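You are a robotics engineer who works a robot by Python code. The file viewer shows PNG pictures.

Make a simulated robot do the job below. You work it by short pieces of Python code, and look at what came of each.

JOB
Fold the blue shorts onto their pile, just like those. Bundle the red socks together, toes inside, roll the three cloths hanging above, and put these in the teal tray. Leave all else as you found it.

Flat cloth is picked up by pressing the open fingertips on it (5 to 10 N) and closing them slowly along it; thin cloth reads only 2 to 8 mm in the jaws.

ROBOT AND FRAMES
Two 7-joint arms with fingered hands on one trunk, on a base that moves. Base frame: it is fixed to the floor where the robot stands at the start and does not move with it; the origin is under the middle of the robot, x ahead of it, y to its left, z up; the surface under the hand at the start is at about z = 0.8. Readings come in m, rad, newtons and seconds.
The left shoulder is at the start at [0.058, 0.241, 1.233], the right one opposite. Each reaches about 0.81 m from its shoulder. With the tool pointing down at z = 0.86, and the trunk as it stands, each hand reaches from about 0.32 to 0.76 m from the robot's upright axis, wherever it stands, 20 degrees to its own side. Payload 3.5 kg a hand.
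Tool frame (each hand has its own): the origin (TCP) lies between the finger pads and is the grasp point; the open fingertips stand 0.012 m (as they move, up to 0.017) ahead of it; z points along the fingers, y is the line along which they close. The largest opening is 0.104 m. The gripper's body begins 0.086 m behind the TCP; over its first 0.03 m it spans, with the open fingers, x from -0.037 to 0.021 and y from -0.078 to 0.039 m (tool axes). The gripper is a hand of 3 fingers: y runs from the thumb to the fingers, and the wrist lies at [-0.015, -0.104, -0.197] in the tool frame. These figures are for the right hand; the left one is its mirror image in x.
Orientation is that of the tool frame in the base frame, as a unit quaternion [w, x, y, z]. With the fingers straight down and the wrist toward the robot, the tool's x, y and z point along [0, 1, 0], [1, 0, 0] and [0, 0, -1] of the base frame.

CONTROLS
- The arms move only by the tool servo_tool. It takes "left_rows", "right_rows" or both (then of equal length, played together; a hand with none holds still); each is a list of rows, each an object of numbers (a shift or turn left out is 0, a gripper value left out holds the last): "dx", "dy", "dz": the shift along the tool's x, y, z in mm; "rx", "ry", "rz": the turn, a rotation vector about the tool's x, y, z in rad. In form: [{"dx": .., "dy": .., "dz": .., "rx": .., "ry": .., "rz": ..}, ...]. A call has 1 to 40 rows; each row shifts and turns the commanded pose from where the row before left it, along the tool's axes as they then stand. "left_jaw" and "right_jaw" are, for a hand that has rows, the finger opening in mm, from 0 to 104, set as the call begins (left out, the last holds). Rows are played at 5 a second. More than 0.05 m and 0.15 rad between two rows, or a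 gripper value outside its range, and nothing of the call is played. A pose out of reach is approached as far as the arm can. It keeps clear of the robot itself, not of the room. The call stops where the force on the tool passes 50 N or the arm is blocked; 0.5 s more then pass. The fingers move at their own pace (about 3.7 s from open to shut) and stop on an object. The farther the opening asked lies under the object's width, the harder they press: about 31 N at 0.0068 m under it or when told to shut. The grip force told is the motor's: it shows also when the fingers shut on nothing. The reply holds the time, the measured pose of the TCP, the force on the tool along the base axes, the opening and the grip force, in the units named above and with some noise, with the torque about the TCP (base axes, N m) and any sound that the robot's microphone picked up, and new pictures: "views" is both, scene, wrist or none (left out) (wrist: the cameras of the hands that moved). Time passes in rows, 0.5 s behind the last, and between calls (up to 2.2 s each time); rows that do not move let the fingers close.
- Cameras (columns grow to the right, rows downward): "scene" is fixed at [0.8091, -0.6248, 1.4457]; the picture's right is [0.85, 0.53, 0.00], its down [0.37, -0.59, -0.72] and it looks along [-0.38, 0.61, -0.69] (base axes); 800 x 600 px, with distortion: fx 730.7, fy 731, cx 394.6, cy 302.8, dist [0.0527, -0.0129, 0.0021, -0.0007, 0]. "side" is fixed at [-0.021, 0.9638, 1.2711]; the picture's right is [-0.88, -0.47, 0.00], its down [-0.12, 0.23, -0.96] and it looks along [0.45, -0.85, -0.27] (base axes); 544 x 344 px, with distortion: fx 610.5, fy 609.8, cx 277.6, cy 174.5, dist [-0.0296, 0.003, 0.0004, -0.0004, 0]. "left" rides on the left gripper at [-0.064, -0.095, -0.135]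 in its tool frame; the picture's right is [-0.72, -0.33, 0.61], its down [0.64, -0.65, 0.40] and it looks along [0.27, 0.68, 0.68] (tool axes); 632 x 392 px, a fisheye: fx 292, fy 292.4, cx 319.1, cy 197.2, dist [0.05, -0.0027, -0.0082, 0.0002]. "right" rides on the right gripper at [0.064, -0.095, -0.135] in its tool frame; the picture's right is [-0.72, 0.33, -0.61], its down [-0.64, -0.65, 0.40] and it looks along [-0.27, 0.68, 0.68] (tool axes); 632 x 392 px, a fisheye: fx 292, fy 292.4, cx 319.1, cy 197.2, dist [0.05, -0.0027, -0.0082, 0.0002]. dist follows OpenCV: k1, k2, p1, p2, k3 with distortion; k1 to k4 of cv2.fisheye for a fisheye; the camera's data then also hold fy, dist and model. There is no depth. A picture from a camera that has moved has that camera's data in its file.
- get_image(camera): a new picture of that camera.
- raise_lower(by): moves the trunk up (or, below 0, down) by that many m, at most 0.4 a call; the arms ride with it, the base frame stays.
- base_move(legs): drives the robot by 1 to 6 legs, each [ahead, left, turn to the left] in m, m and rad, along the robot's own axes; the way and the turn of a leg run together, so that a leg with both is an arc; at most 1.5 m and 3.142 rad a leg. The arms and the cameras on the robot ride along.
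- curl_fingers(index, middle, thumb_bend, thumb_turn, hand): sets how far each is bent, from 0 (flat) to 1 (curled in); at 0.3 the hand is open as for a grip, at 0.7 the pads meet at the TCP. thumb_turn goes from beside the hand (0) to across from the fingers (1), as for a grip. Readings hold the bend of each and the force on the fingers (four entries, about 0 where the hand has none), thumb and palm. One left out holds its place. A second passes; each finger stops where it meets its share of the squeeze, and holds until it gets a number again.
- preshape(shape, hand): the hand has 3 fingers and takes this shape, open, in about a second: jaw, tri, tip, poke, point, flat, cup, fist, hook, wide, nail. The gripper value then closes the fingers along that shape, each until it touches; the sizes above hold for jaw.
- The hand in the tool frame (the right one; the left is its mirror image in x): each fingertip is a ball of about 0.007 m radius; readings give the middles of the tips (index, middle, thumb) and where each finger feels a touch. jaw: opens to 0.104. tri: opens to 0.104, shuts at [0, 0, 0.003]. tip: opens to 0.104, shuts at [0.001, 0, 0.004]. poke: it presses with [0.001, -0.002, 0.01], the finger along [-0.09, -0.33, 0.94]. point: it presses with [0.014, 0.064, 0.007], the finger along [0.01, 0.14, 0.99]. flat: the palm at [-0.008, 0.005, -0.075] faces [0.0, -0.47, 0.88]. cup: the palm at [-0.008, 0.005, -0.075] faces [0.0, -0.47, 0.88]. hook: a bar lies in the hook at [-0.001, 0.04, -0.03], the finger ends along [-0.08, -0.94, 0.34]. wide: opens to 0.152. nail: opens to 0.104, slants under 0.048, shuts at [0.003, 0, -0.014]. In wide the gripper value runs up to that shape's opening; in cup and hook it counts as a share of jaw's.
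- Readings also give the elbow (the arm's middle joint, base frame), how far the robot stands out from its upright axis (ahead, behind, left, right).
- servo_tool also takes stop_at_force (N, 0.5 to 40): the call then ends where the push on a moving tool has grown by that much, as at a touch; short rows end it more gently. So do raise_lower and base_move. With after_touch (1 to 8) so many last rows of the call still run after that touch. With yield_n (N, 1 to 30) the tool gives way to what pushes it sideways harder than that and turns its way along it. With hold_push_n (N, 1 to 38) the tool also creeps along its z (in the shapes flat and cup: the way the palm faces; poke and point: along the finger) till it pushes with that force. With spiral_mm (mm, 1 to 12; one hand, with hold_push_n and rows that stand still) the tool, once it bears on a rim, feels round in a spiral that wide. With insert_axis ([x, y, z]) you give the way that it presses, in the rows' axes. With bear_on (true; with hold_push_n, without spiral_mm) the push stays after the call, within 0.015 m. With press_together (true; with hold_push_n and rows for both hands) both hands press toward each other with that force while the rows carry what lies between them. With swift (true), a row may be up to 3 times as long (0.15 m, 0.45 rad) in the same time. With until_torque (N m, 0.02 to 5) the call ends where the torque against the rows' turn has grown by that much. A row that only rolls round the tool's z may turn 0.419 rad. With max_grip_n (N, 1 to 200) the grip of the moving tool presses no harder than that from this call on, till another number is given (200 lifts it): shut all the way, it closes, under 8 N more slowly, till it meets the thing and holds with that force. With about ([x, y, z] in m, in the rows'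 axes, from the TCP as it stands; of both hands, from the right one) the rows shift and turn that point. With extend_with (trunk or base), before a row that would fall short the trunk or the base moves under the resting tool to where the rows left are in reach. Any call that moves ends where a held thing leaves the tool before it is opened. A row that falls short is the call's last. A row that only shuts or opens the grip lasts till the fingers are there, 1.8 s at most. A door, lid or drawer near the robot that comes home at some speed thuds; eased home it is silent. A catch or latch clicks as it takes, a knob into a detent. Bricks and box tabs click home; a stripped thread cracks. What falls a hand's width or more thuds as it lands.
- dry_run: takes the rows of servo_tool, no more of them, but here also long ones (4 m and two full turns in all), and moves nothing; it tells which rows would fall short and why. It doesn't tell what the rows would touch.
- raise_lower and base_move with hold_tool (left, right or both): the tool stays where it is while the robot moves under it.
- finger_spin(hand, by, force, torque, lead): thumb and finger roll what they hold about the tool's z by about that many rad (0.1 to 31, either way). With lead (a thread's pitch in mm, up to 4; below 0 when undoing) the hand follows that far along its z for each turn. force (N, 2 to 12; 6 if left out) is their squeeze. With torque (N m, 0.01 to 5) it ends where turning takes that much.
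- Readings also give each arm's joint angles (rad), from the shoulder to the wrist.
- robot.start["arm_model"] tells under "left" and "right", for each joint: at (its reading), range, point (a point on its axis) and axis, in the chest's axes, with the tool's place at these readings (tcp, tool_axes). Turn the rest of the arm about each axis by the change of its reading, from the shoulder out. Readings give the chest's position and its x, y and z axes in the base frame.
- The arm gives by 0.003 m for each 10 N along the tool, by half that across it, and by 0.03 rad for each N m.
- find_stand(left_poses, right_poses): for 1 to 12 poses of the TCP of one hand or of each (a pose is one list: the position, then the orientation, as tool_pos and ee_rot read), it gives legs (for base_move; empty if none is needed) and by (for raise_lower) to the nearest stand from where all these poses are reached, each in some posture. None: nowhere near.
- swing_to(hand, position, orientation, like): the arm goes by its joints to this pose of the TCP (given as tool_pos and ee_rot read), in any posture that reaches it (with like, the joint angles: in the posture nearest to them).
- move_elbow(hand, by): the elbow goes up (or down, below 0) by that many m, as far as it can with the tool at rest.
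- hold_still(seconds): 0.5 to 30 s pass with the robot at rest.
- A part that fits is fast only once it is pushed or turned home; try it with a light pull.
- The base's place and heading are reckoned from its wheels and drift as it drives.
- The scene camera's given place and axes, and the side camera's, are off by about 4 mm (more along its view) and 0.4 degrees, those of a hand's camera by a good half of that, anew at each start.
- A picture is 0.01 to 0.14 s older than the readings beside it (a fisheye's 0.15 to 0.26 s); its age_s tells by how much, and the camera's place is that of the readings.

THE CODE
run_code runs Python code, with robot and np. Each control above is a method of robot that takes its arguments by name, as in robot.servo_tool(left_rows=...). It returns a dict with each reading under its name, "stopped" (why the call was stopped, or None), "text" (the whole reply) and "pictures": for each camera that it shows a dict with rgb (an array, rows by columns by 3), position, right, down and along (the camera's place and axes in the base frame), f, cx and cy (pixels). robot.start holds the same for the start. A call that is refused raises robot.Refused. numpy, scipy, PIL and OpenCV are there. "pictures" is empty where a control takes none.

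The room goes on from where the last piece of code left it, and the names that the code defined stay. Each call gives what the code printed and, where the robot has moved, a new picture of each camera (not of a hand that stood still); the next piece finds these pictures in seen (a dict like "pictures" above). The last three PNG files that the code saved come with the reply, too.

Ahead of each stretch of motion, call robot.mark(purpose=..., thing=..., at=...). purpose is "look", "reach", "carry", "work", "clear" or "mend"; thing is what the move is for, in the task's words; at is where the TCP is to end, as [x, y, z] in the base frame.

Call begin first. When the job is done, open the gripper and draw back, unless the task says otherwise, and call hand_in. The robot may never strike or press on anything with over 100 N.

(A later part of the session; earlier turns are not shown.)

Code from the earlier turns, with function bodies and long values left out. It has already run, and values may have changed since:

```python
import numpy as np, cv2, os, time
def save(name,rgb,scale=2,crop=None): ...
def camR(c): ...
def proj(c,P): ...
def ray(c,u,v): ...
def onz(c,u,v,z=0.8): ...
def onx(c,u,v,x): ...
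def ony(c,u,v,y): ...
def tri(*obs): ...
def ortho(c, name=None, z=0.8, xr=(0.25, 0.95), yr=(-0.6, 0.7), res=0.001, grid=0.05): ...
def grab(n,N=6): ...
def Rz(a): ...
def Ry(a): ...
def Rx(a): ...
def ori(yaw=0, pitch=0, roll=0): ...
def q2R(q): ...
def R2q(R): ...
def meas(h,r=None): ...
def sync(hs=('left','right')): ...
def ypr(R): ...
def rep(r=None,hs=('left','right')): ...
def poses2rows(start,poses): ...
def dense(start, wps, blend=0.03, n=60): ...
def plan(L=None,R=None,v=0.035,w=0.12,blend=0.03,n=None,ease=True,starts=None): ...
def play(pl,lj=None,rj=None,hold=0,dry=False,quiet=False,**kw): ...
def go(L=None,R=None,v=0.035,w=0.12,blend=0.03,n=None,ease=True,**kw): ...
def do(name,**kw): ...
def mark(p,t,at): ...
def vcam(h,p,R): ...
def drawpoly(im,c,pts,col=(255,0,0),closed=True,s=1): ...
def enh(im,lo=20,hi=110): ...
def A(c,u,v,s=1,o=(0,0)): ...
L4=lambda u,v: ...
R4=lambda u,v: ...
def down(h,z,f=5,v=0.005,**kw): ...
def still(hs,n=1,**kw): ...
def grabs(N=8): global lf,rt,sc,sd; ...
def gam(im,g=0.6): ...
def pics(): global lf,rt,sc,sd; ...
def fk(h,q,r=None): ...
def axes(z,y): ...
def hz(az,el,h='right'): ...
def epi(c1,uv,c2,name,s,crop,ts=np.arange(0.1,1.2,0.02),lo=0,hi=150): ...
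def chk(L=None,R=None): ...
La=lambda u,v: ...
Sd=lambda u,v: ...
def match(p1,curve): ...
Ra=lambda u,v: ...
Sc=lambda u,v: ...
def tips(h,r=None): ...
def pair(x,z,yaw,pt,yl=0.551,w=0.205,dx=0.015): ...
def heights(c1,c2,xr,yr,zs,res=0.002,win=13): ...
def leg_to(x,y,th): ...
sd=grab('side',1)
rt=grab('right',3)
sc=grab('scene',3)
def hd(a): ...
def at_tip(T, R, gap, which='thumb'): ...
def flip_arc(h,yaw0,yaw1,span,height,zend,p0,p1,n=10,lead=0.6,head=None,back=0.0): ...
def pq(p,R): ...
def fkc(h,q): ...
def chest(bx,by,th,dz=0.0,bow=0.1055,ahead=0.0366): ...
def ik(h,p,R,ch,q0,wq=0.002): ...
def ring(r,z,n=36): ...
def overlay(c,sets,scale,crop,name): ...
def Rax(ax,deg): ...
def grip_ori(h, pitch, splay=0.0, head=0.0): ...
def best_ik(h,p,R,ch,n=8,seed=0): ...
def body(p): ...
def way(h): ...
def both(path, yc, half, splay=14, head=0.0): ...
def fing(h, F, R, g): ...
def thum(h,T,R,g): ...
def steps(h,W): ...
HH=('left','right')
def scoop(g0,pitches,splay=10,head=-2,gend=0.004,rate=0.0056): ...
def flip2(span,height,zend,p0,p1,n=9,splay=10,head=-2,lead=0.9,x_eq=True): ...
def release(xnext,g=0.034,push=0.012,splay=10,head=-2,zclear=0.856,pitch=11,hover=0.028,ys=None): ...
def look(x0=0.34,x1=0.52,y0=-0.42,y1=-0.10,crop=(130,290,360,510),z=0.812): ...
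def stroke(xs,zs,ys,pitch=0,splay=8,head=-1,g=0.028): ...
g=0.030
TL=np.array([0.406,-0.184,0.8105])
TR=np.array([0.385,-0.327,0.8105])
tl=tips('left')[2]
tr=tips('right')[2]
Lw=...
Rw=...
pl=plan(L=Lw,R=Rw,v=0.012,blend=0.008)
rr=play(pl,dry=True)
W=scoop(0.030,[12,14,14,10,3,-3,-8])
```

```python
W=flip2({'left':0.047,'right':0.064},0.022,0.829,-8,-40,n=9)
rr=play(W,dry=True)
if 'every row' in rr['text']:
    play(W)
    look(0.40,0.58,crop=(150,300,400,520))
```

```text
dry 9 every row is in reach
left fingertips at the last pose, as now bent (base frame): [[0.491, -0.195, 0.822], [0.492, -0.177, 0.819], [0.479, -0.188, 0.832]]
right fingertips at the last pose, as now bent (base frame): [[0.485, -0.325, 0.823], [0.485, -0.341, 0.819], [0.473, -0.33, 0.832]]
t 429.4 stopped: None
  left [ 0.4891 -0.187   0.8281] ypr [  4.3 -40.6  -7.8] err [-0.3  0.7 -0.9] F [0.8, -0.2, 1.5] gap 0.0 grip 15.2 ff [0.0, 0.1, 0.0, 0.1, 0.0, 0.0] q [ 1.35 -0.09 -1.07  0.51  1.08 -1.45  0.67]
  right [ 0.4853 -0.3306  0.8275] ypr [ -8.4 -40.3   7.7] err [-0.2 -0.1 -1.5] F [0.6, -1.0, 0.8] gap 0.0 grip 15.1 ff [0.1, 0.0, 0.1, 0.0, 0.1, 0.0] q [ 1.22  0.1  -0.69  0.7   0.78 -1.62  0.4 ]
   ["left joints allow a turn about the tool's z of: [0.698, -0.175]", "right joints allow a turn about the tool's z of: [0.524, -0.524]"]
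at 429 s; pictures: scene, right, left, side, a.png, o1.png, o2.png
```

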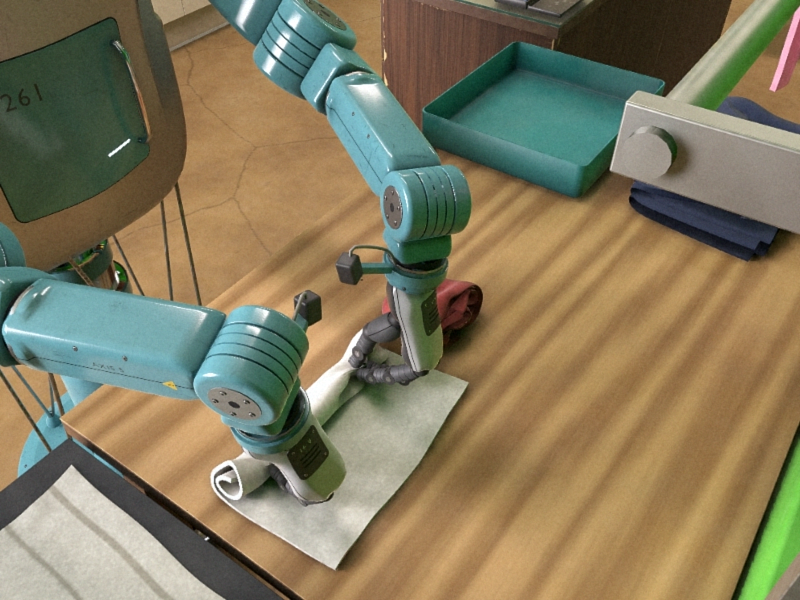

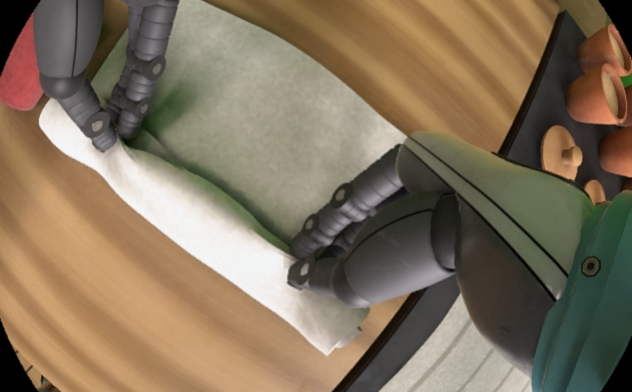

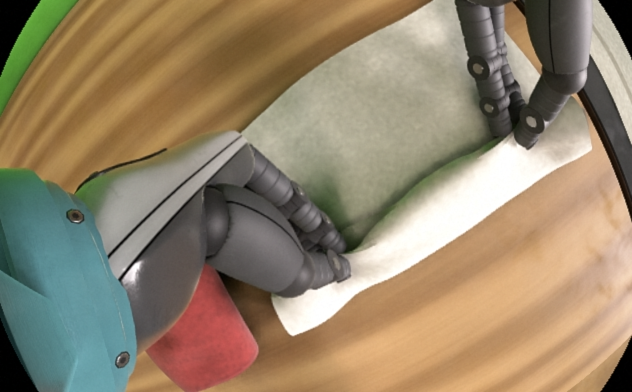

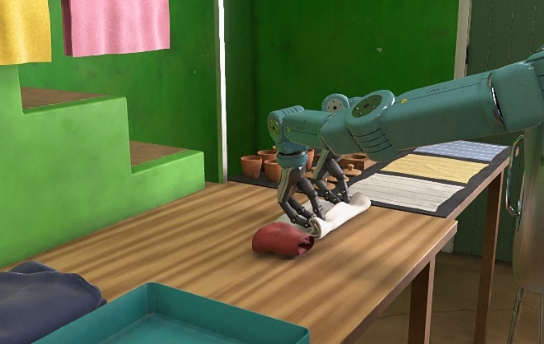

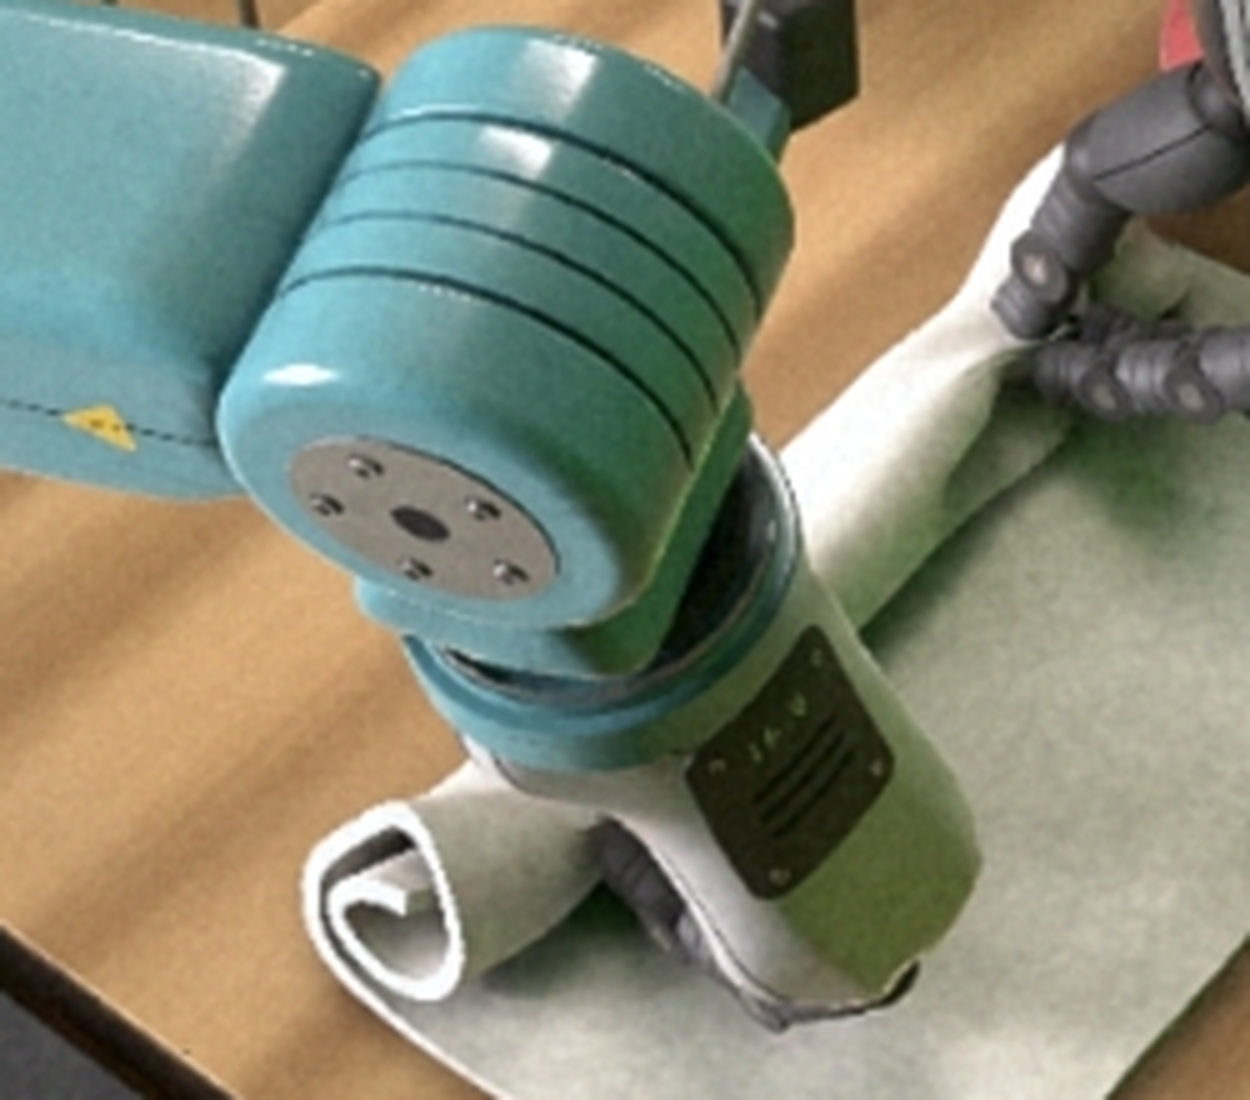

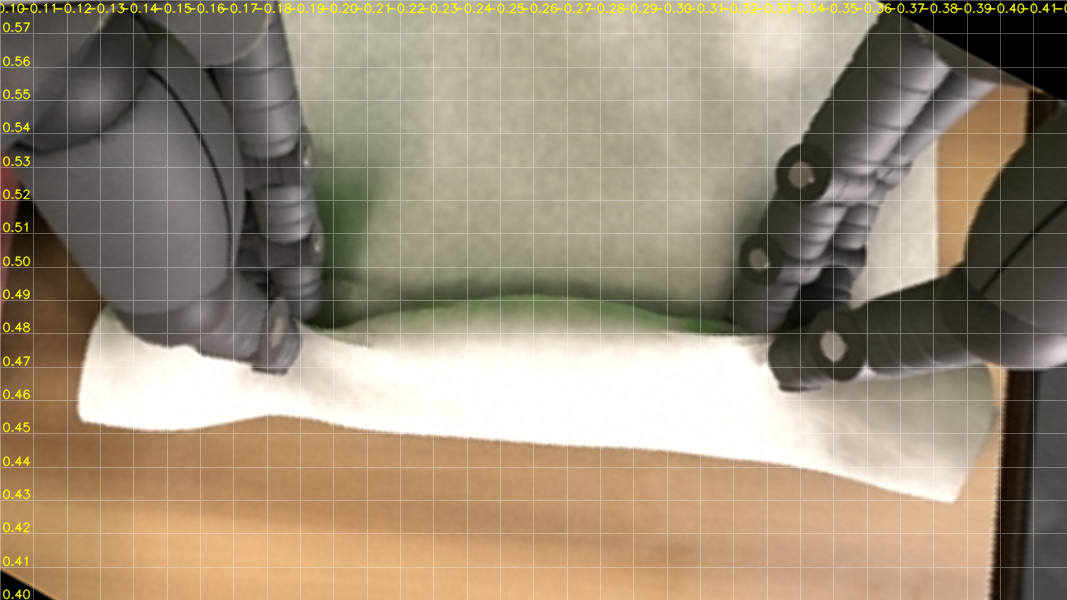

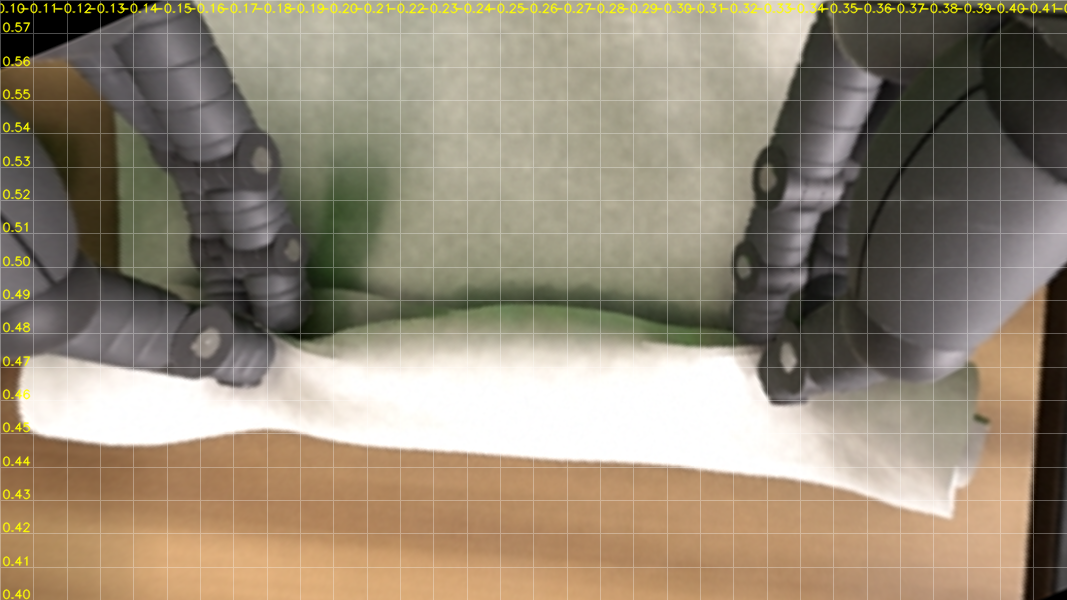

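```python
Wl=release({'left':0.443,'right':0.433},g=0.032,push=0.012,zclear=0.858,hover=0.032,ys={'left':-0.184,'right':-0.329})
Wr=release({'left':0.443,'right':0.433},g=0.032,push=0.020,zclear=0.858,hover=0.032,ys={'left':-0.184,'right':-0.329})
W={'left':Wl['left'],'right':Wr['right']}
rr=play(W,dry=True)
if 'every row' in rr['text']:
    play(W,lj=32,rj=32)
    look(0.40,0.58,crop=(150,300,400,520))
```

```text
dry 13 every row is in reach
left fingertips at the last pose, as now bent (base frame): [[0.47, -0.189, 0.845], [0.471, -0.174, 0.843], [0.456, -0.183, 0.842]]
right fingertips at the last pose, as now bent (base frame): [[0.459, -0.321, 0.845], [0.46, -0.341, 0.843], [0.445, -0.329, 0.841]]
t 432.5 stopped: None
  left [ 0.4658 -0.1843  0.8477] ypr [ -3.9  10.9 -10.2] err [-0.2 -0.  -1.3] F [0.6, 0.0, -0.5] gap 0.034 grip 0.1 ff [0.1, 0.0, 0.0, 0.1, 0.0, 0.0] q [ 1.05  0.37 -1.32  1.8   0.17 -1.35  1.46]
  right [ 0.4548 -0.3304  0.8467] ypr [-0.2 11.1  9.8] err [-1.2 -0.1 -2.3] F [-0.1, -0.3, 0.3] gap 0.0326 grip 0.0 ff [0.1, 0.0, 0.0, 0.1, 0.0, 0.0] q [ 0.59  0.52 -0.69  1.95  0.24 -1.2   0.84]
   ["left joints allow a turn about the tool's z of: [1.047, -2.269]", "right joints allow a turn about the tool's z of: [1.571, -3.665]"]
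at 432 s; pictures: scene, right, left, side, a.png, o1.png, o2.png
```

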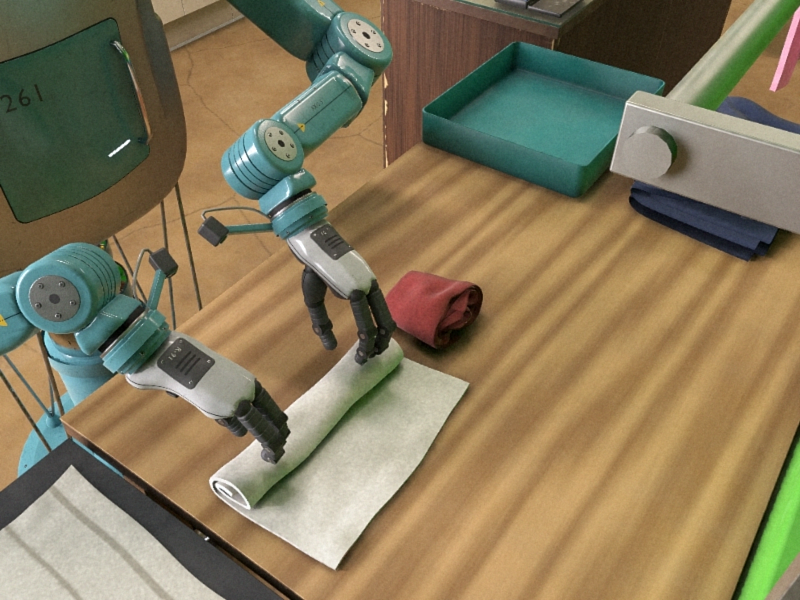

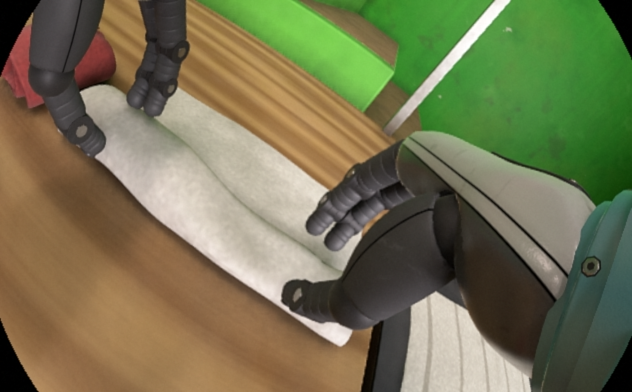

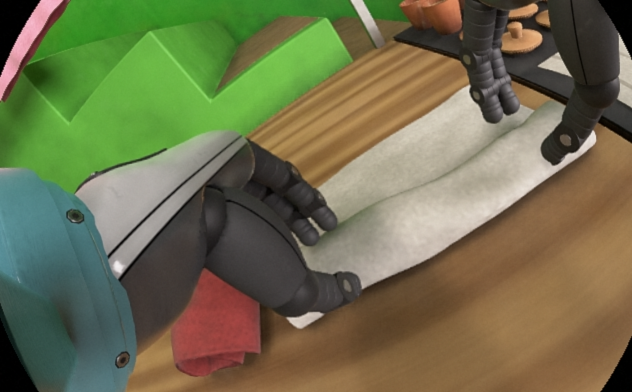

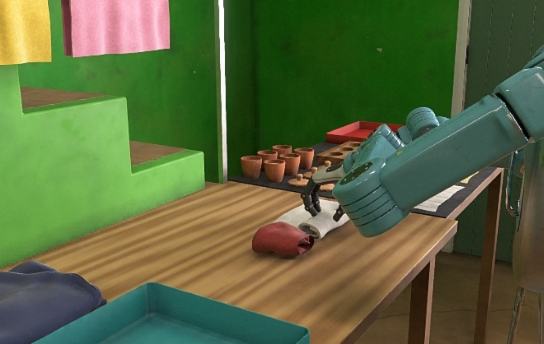

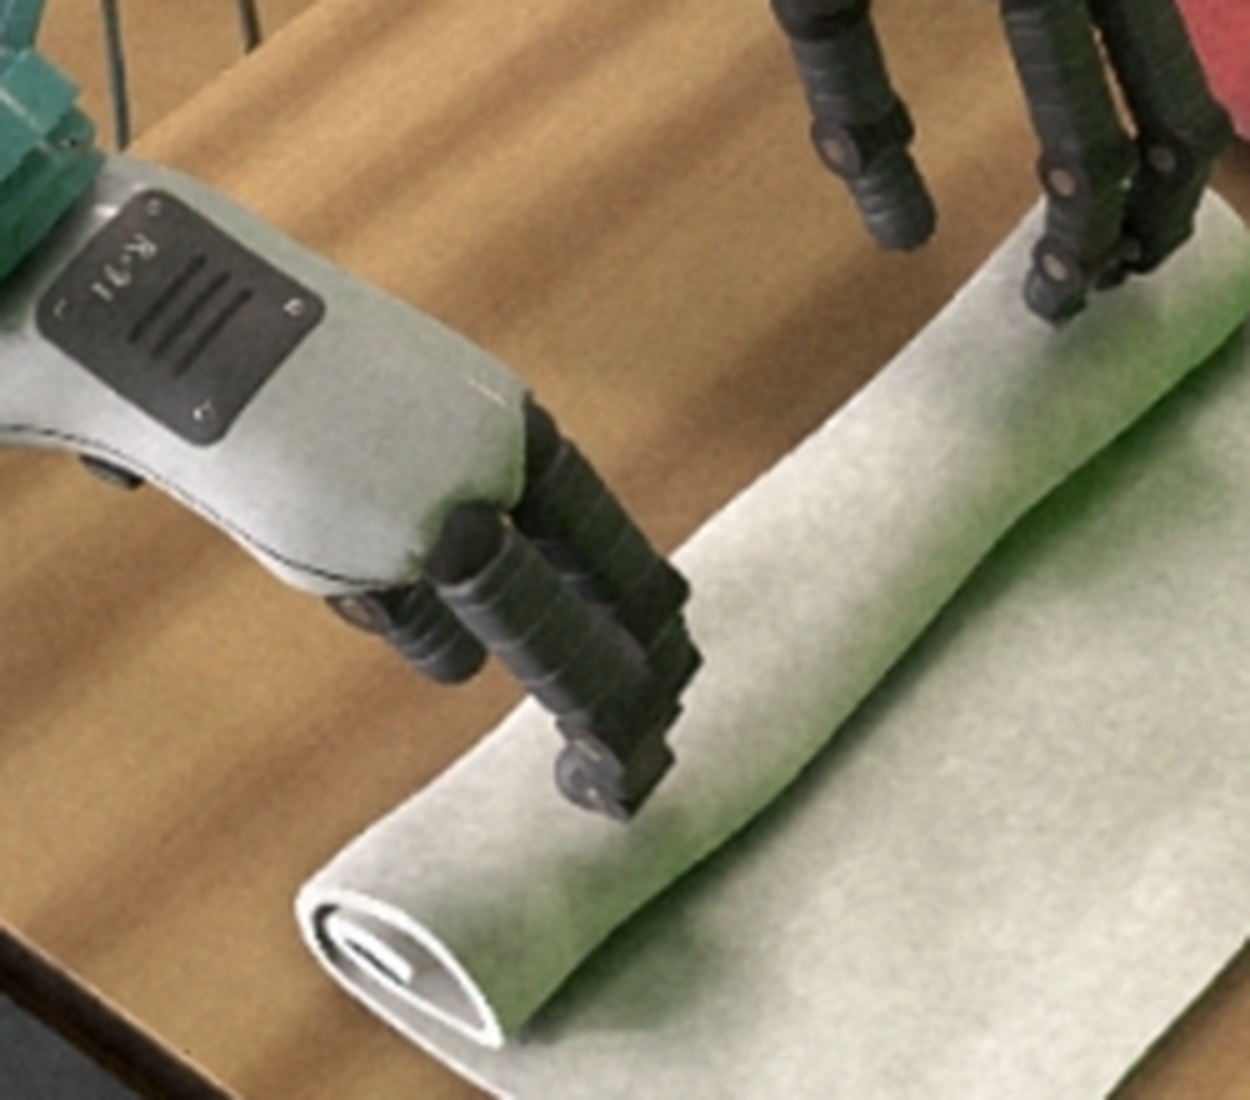

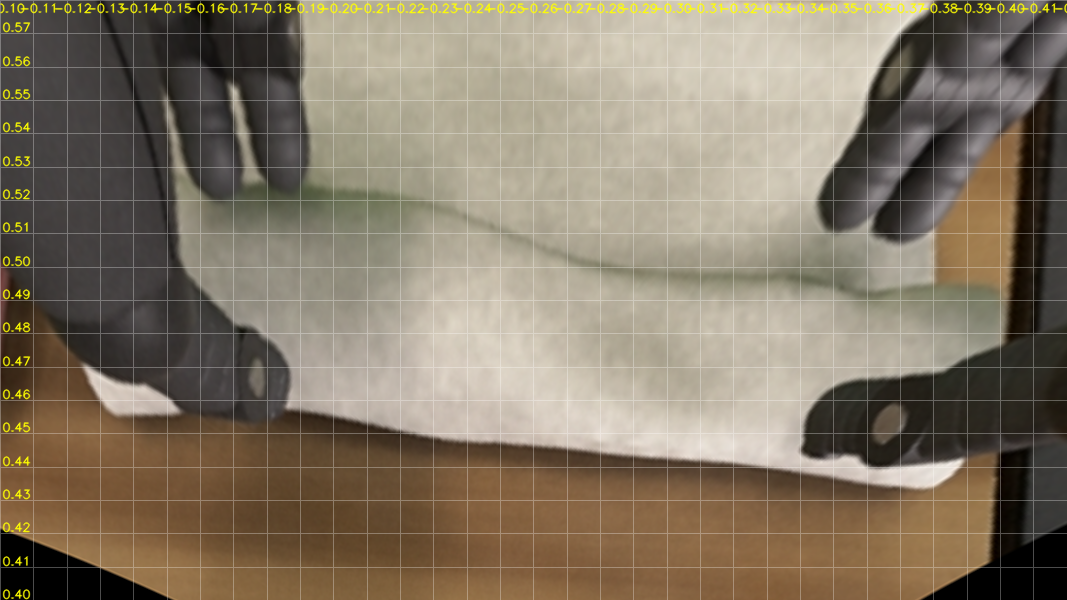

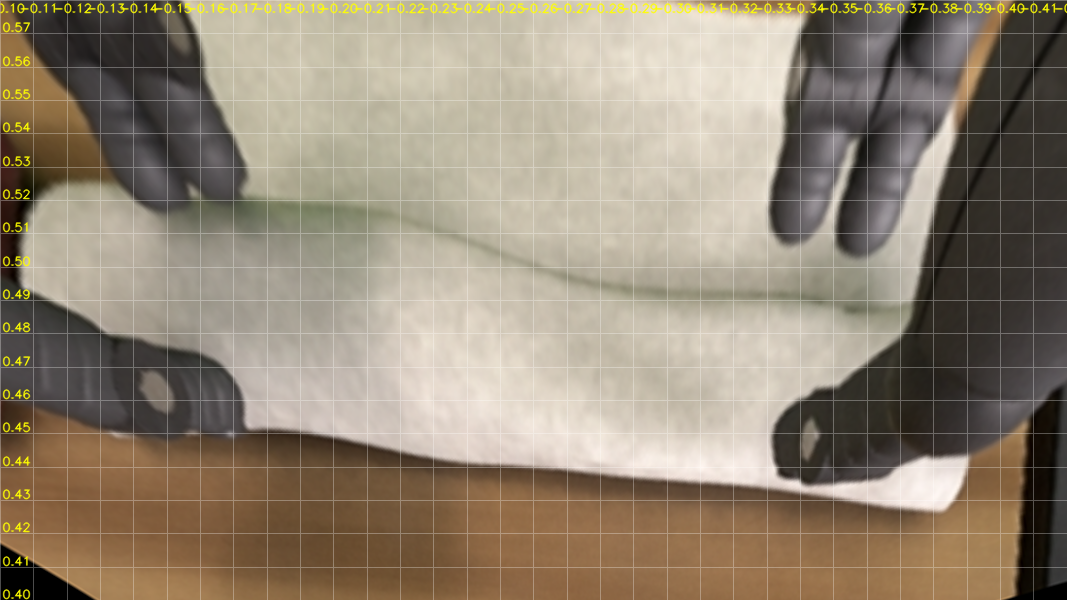

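```python
mark('reach','white cloth',[0.45,-0.255,0.82])
r=do('base_move',legs=[[0.09,0,0]],hold_tool='both')
sync()
print(r['robot x, y, heading'], r['left_tool_pos'], r['right_tool_pos'])
look(0.40,0.62,crop=(150,300,400,520))
```

```text
[0.0145, -0.1618, -0.088] [0.4633, -0.1837, 0.8478] [0.4529, -0.3302, 0.8469]
at 435 s; pictures: scene, side, a.png, o1.png, o2.png
```

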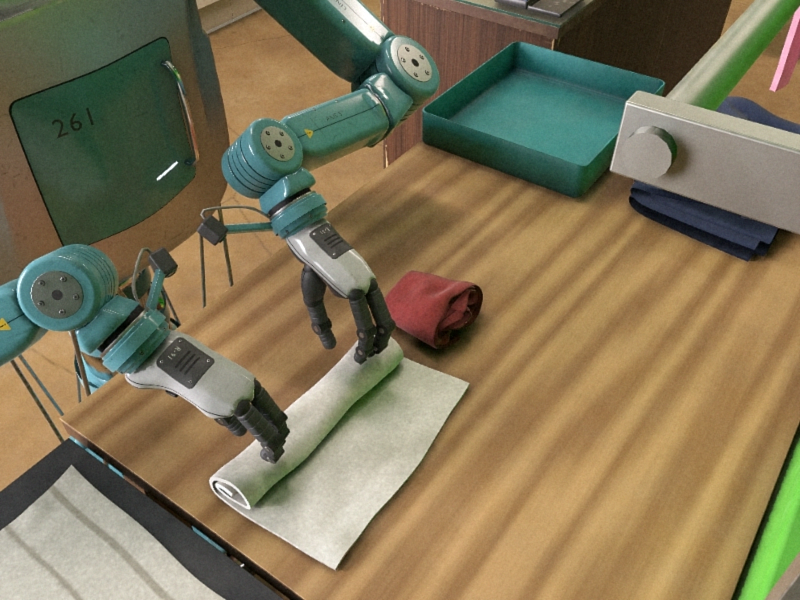

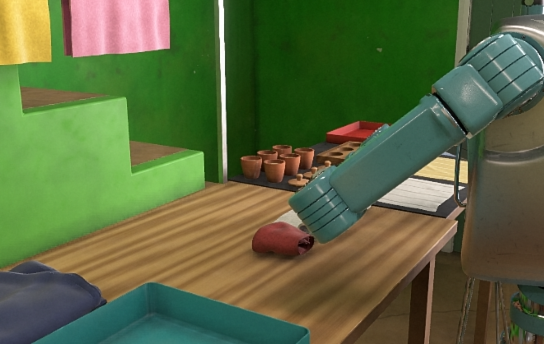

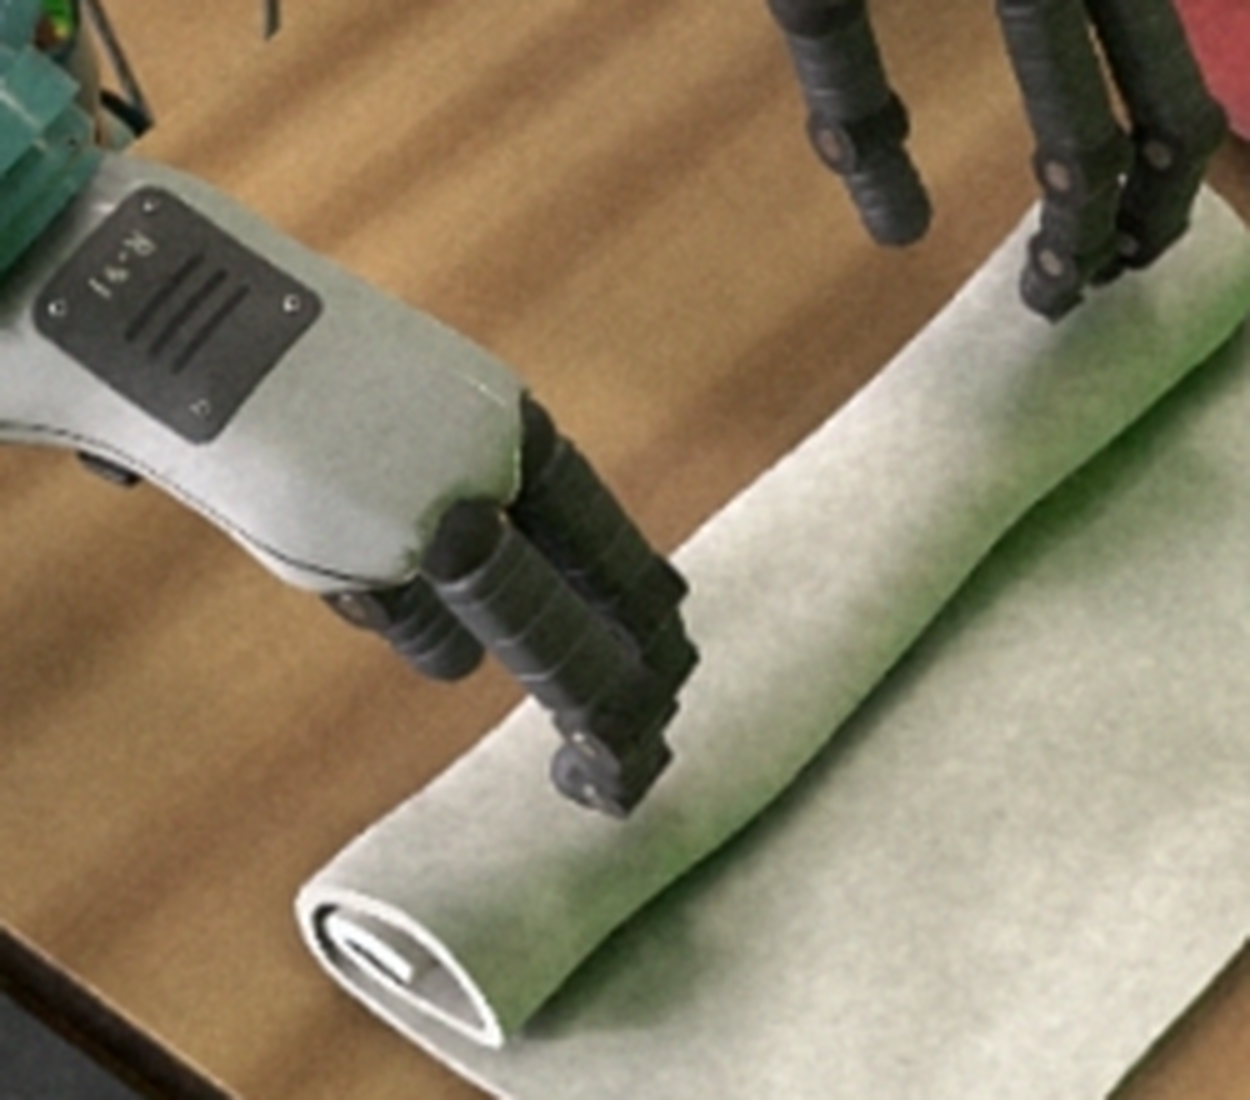

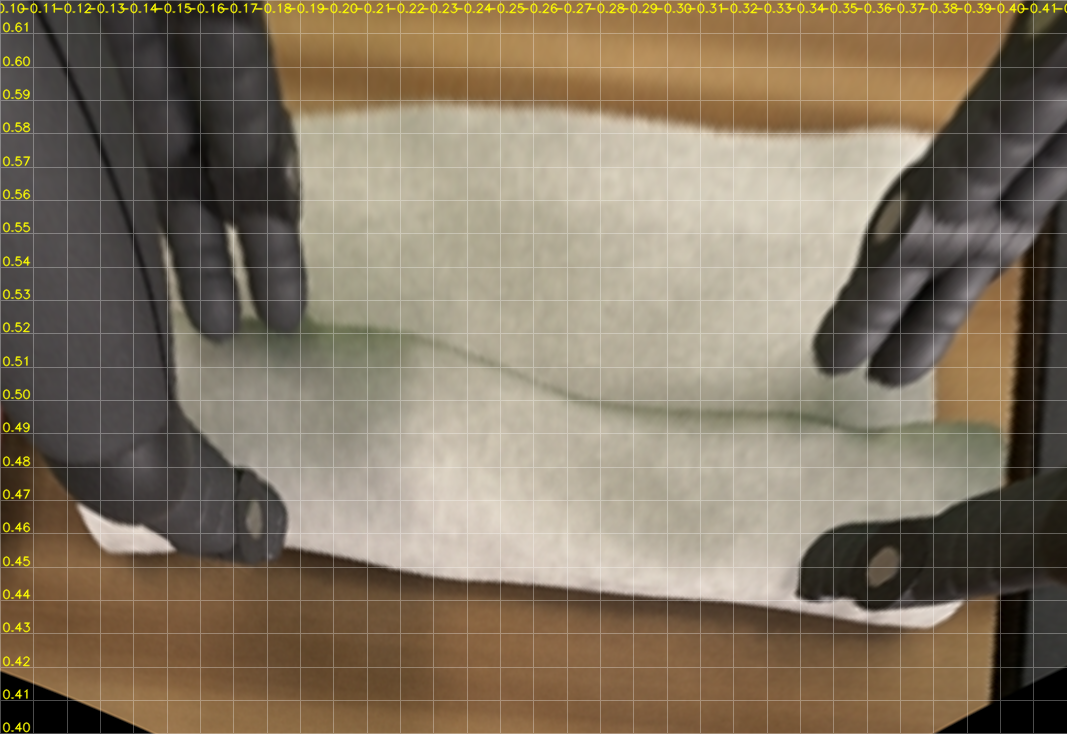

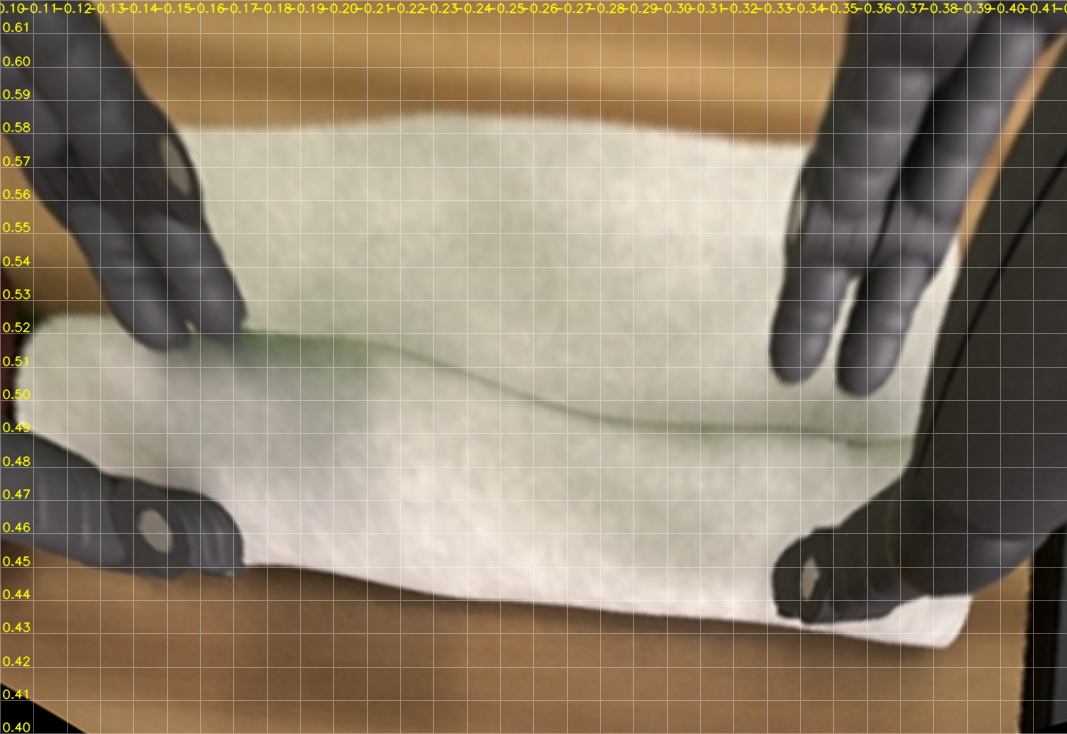

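```python
def pinch(xr,ys,p=13,g=0.032,splay=10,head=-2,back=0.015,zt=0.8108):
    sync(); wp={}
    for h in HH:
        t=tips(h)[2]; T=np.array([xr[h]-back,ys[h],zt])
        wp[h]=[thum(h,[T[0],T[1],max(zt+0.012,min(t[2]-0.006,0.836))],grip_ori(h,p,splay,head),g),thum(h,T,grip_ori(h,p,splay,head),g)]
    pl=plan(L=wp['left'],R=wp['right'],v=0.011,blend=0.008)
    rr=play(pl,dry=True)
    assert 'every row' in rr['text']
    play(pl,lj=g*1000,rj=g*1000)
def gather(p=13,g=0.032,splay=10,head=-2):
    still(HH,1,hold_push_n=4,quiet=True)
    W=scoop(g,[p+2,p+4,p+4,p-1,4,-3,-8],splay=splay,head=head)
    play(W,lj=0,rj=0,hold_push_n=4)
    for h in HH: 
        t=tips(h); print(h,t.round(4).tolist(), round(np.linalg.norm(t[:2].mean(0)-t[2]),4))
pinch({'left':0.452,'right':0.435},{'left':-0.184,'right':-0.329})
mark('work','white cloth',[0.53,-0.255,0.83])
gather()
look(0.40,0.62,crop=(150,300,400,520))
```

```text
dry 5 every row is in reach
left fingertips at the last pose, as now bent (base frame): [[0.483, -0.192, 0.821], [0.484, -0.175, 0.818], [0.437, -0.184, 0.811]]
right fingertips at the last pose, as now bent (base frame): [[0.466, -0.325, 0.821], [0.466, -0.341, 0.818], [0.42, -0.329, 0.811]]
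t 436.3 stopped: None
  left [ 0.4594 -0.1844  0.8198] ypr [-4.2 12.9 -9.8] err [-0.3 -0.1  0.7] F [0.3, 0.4, 1.8] gap 0.034 grip 0.0 ff [0.0, 0.0, 0.0, 0.0, 0.1, 0.0] q [ 0.9   0.42 -1.46  2.05 -0.07 -1.53  1.61]
  right [ 0.4427 -0.3306  0.8202] ypr [ 0.1 13.5  9.5] err [ 0.  -0.3  1.1] F [-0.2, 0.1, 3.0] gap 0.0326 grip 0.0 ff [0.0, 0.0, 0.0, 0.0, 0.0, 0.0] q [ 0.28  0.63 -0.73  2.25 -0.02 -1.18  0.99]
   ["left joints allow a turn about the tool's z of: [6.283, -1.047]", "right joints allow a turn about the tool's z of: [1.396, -5.236]"]
t 439.0 stopped: None
  left [ 0.4761 -0.1863  0.8235] ypr [-0.6 -8.  -9.9] err [ 0.8 -1.4 -2. ] F [2.0, -0.5, 4.1] gap 0.0004 grip 15.2 ff [0.0, 0.0, 0.0, 0.0, 0.0, 0.1] q [ 0.99  0.37 -1.25  1.88  0.45 -1.52  1.42]
  right [ 0.4586 -0.3307  0.8245] ypr [-3.1 -8.3  9.9] err [ 0.6  0.5 -1.7] F [0.9, 0.4, 3.1] gap 0.0037 grip 15.5 ff [0.0, 0.0, 0.0, 0.0, 0.0, 0.0] q [ 0.56  0.53 -0.68  2.05  0.46 -1.51  0.86]
   ["left joints allow a turn about the tool's z of: [3.142, -1.92]", "right joints allow a turn about the tool's z of: [0.698, -3.665]"]
left [[0.4797, -0.1928, 0.8184], [0.4822, -0.1768, 0.8167], [0.4599, -0.1859, 0.8205]] 0.0212
right [[0.4622, -0.3259, 0.8209], [0.4631, -0.3414, 0.8186], [0.4459, -0.3294, 0.8233]] 0.0176
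at 439 s; pictures: scene, right, left, side, a.png, o1.png, o2.png
```

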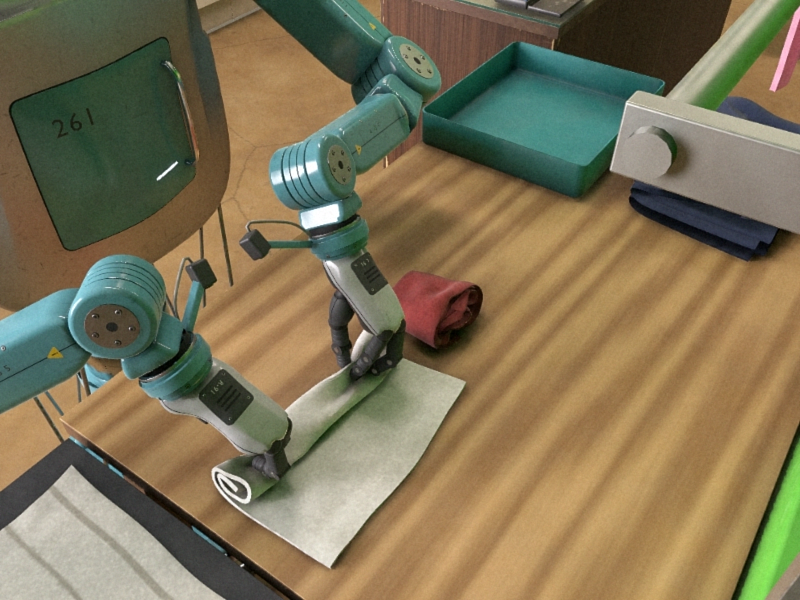

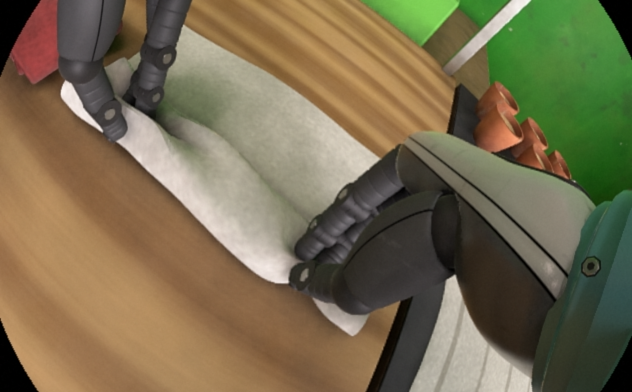

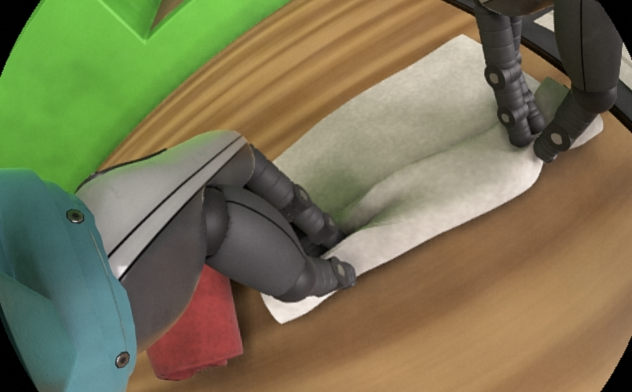

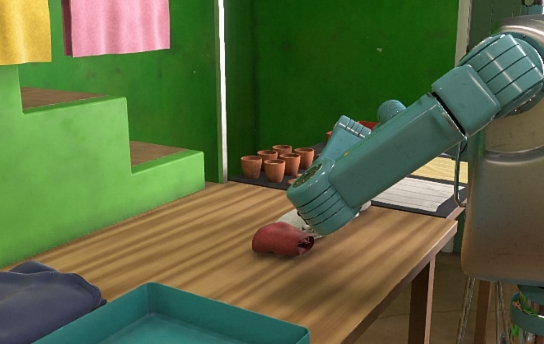

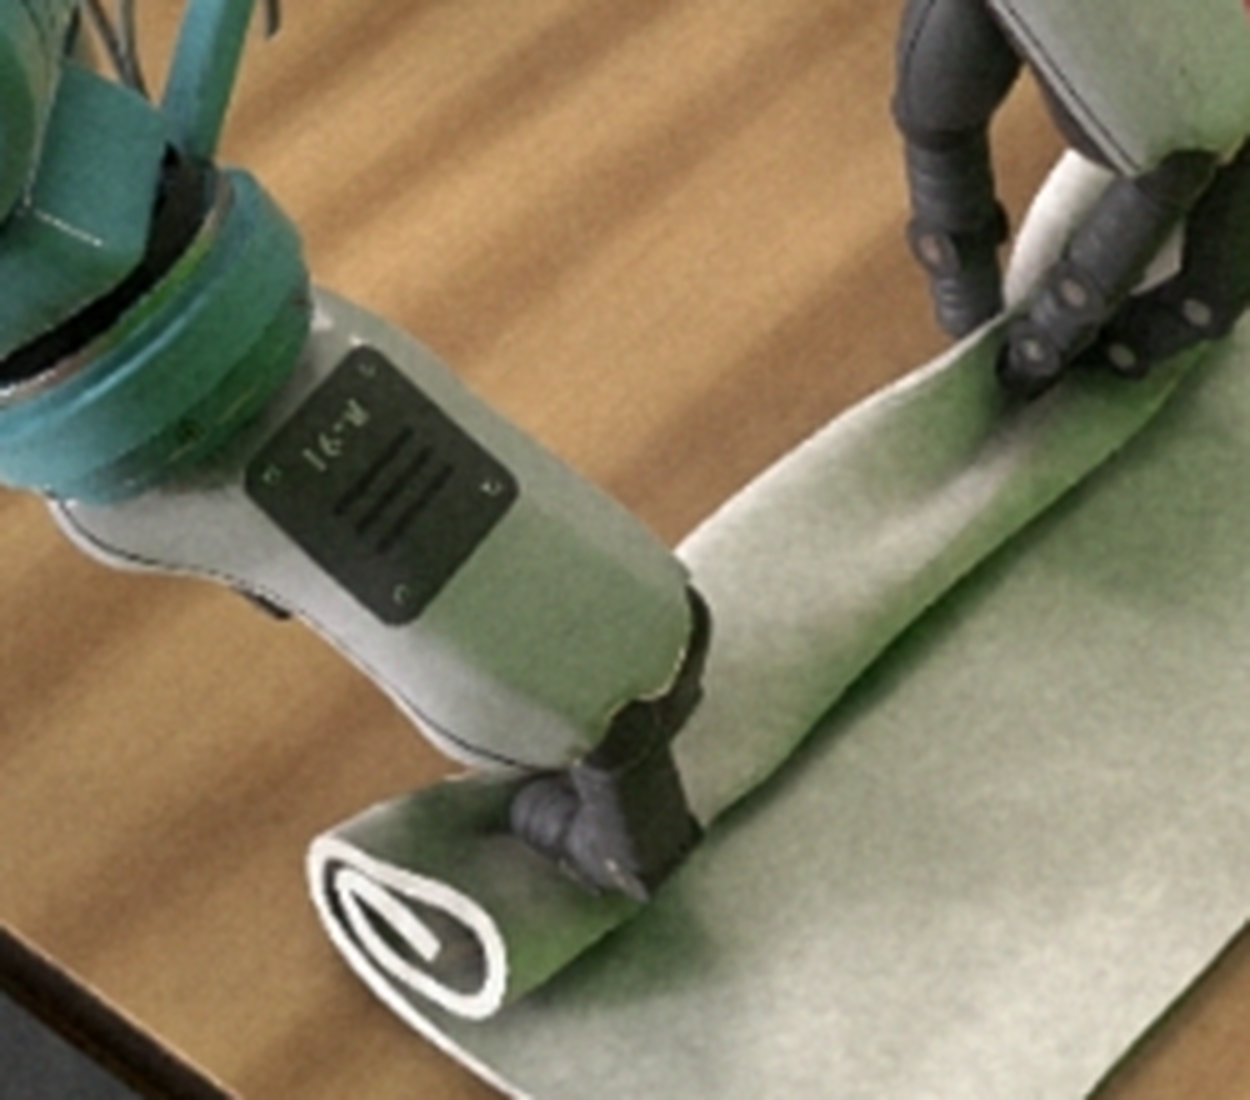

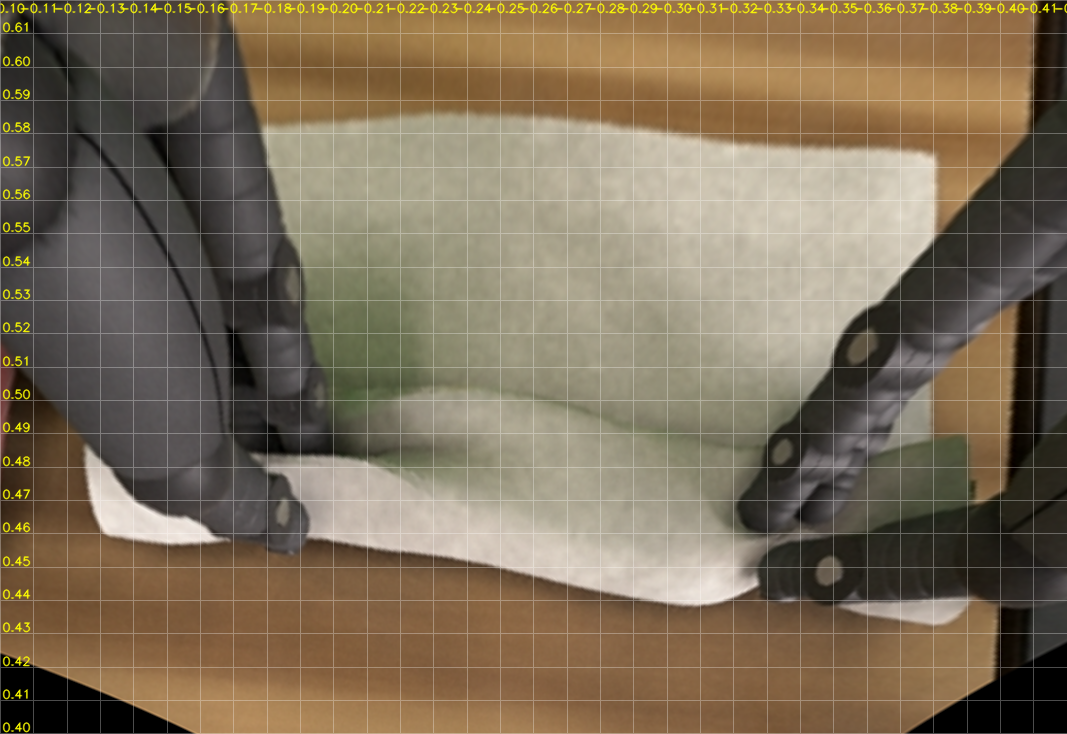

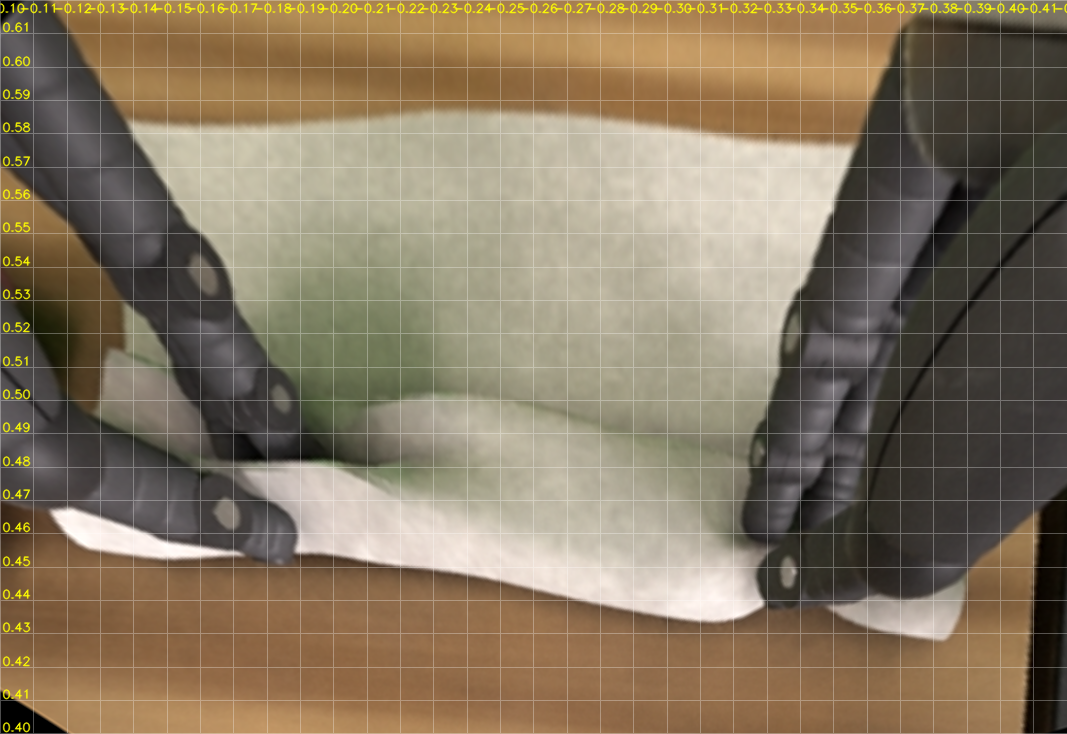

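```python
W=flip2({'left':0.056,'right':0.073},0.022,0.830,-8,-40,n=9)
rr=play(W,dry=True)
if 'every row' in rr['text']:
    play(W)
    look(0.44,0.62,crop=(170,300,420,540))
```

```text
dry 9 every row is in reach
left fingertips at the last pose, as now bent (base frame): [[0.532, -0.193, 0.823], [0.533, -0.177, 0.819], [0.517, -0.187, 0.834]]
right fingertips at the last pose, as now bent (base frame): [[0.533, -0.327, 0.824], [0.531, -0.344, 0.823], [0.519, -0.332, 0.835]]
t 441.5 stopped: None
  left [ 0.5316 -0.1875  0.8286] ypr [  4.2 -40.3  -7.5] err [-0.5  0.8 -1.4] F [0.7, 0.1, 2.8] gap 0.0 grip 15.5 ff [0.0, 0.0, 0.1, 0.1, 0.0, 0.0] q [ 1.19  0.1  -1.05  1.04  1.02 -1.58  0.93]
  right [ 0.5308 -0.3334  0.8292] ypr [ -8.8 -40.4   7.6] err [-0.8 -0.2 -0.8] F [0.6, -1.2, 0.6] gap 0.0 grip 15.1 ff [0.0, 0.0, 0.0, 0.0, 0.0, 0.0] q [ 1.05  0.21 -0.68  1.1   0.8  -1.75  0.57]
   ["left joints allow a turn about the tool's z of: [1.222, -0.698]", "right joints allow a turn about the tool's z of: [1.047, -1.047]"]
at 442 s; pictures: scene, right, left, side, a.png, o1.png, o2.png
```

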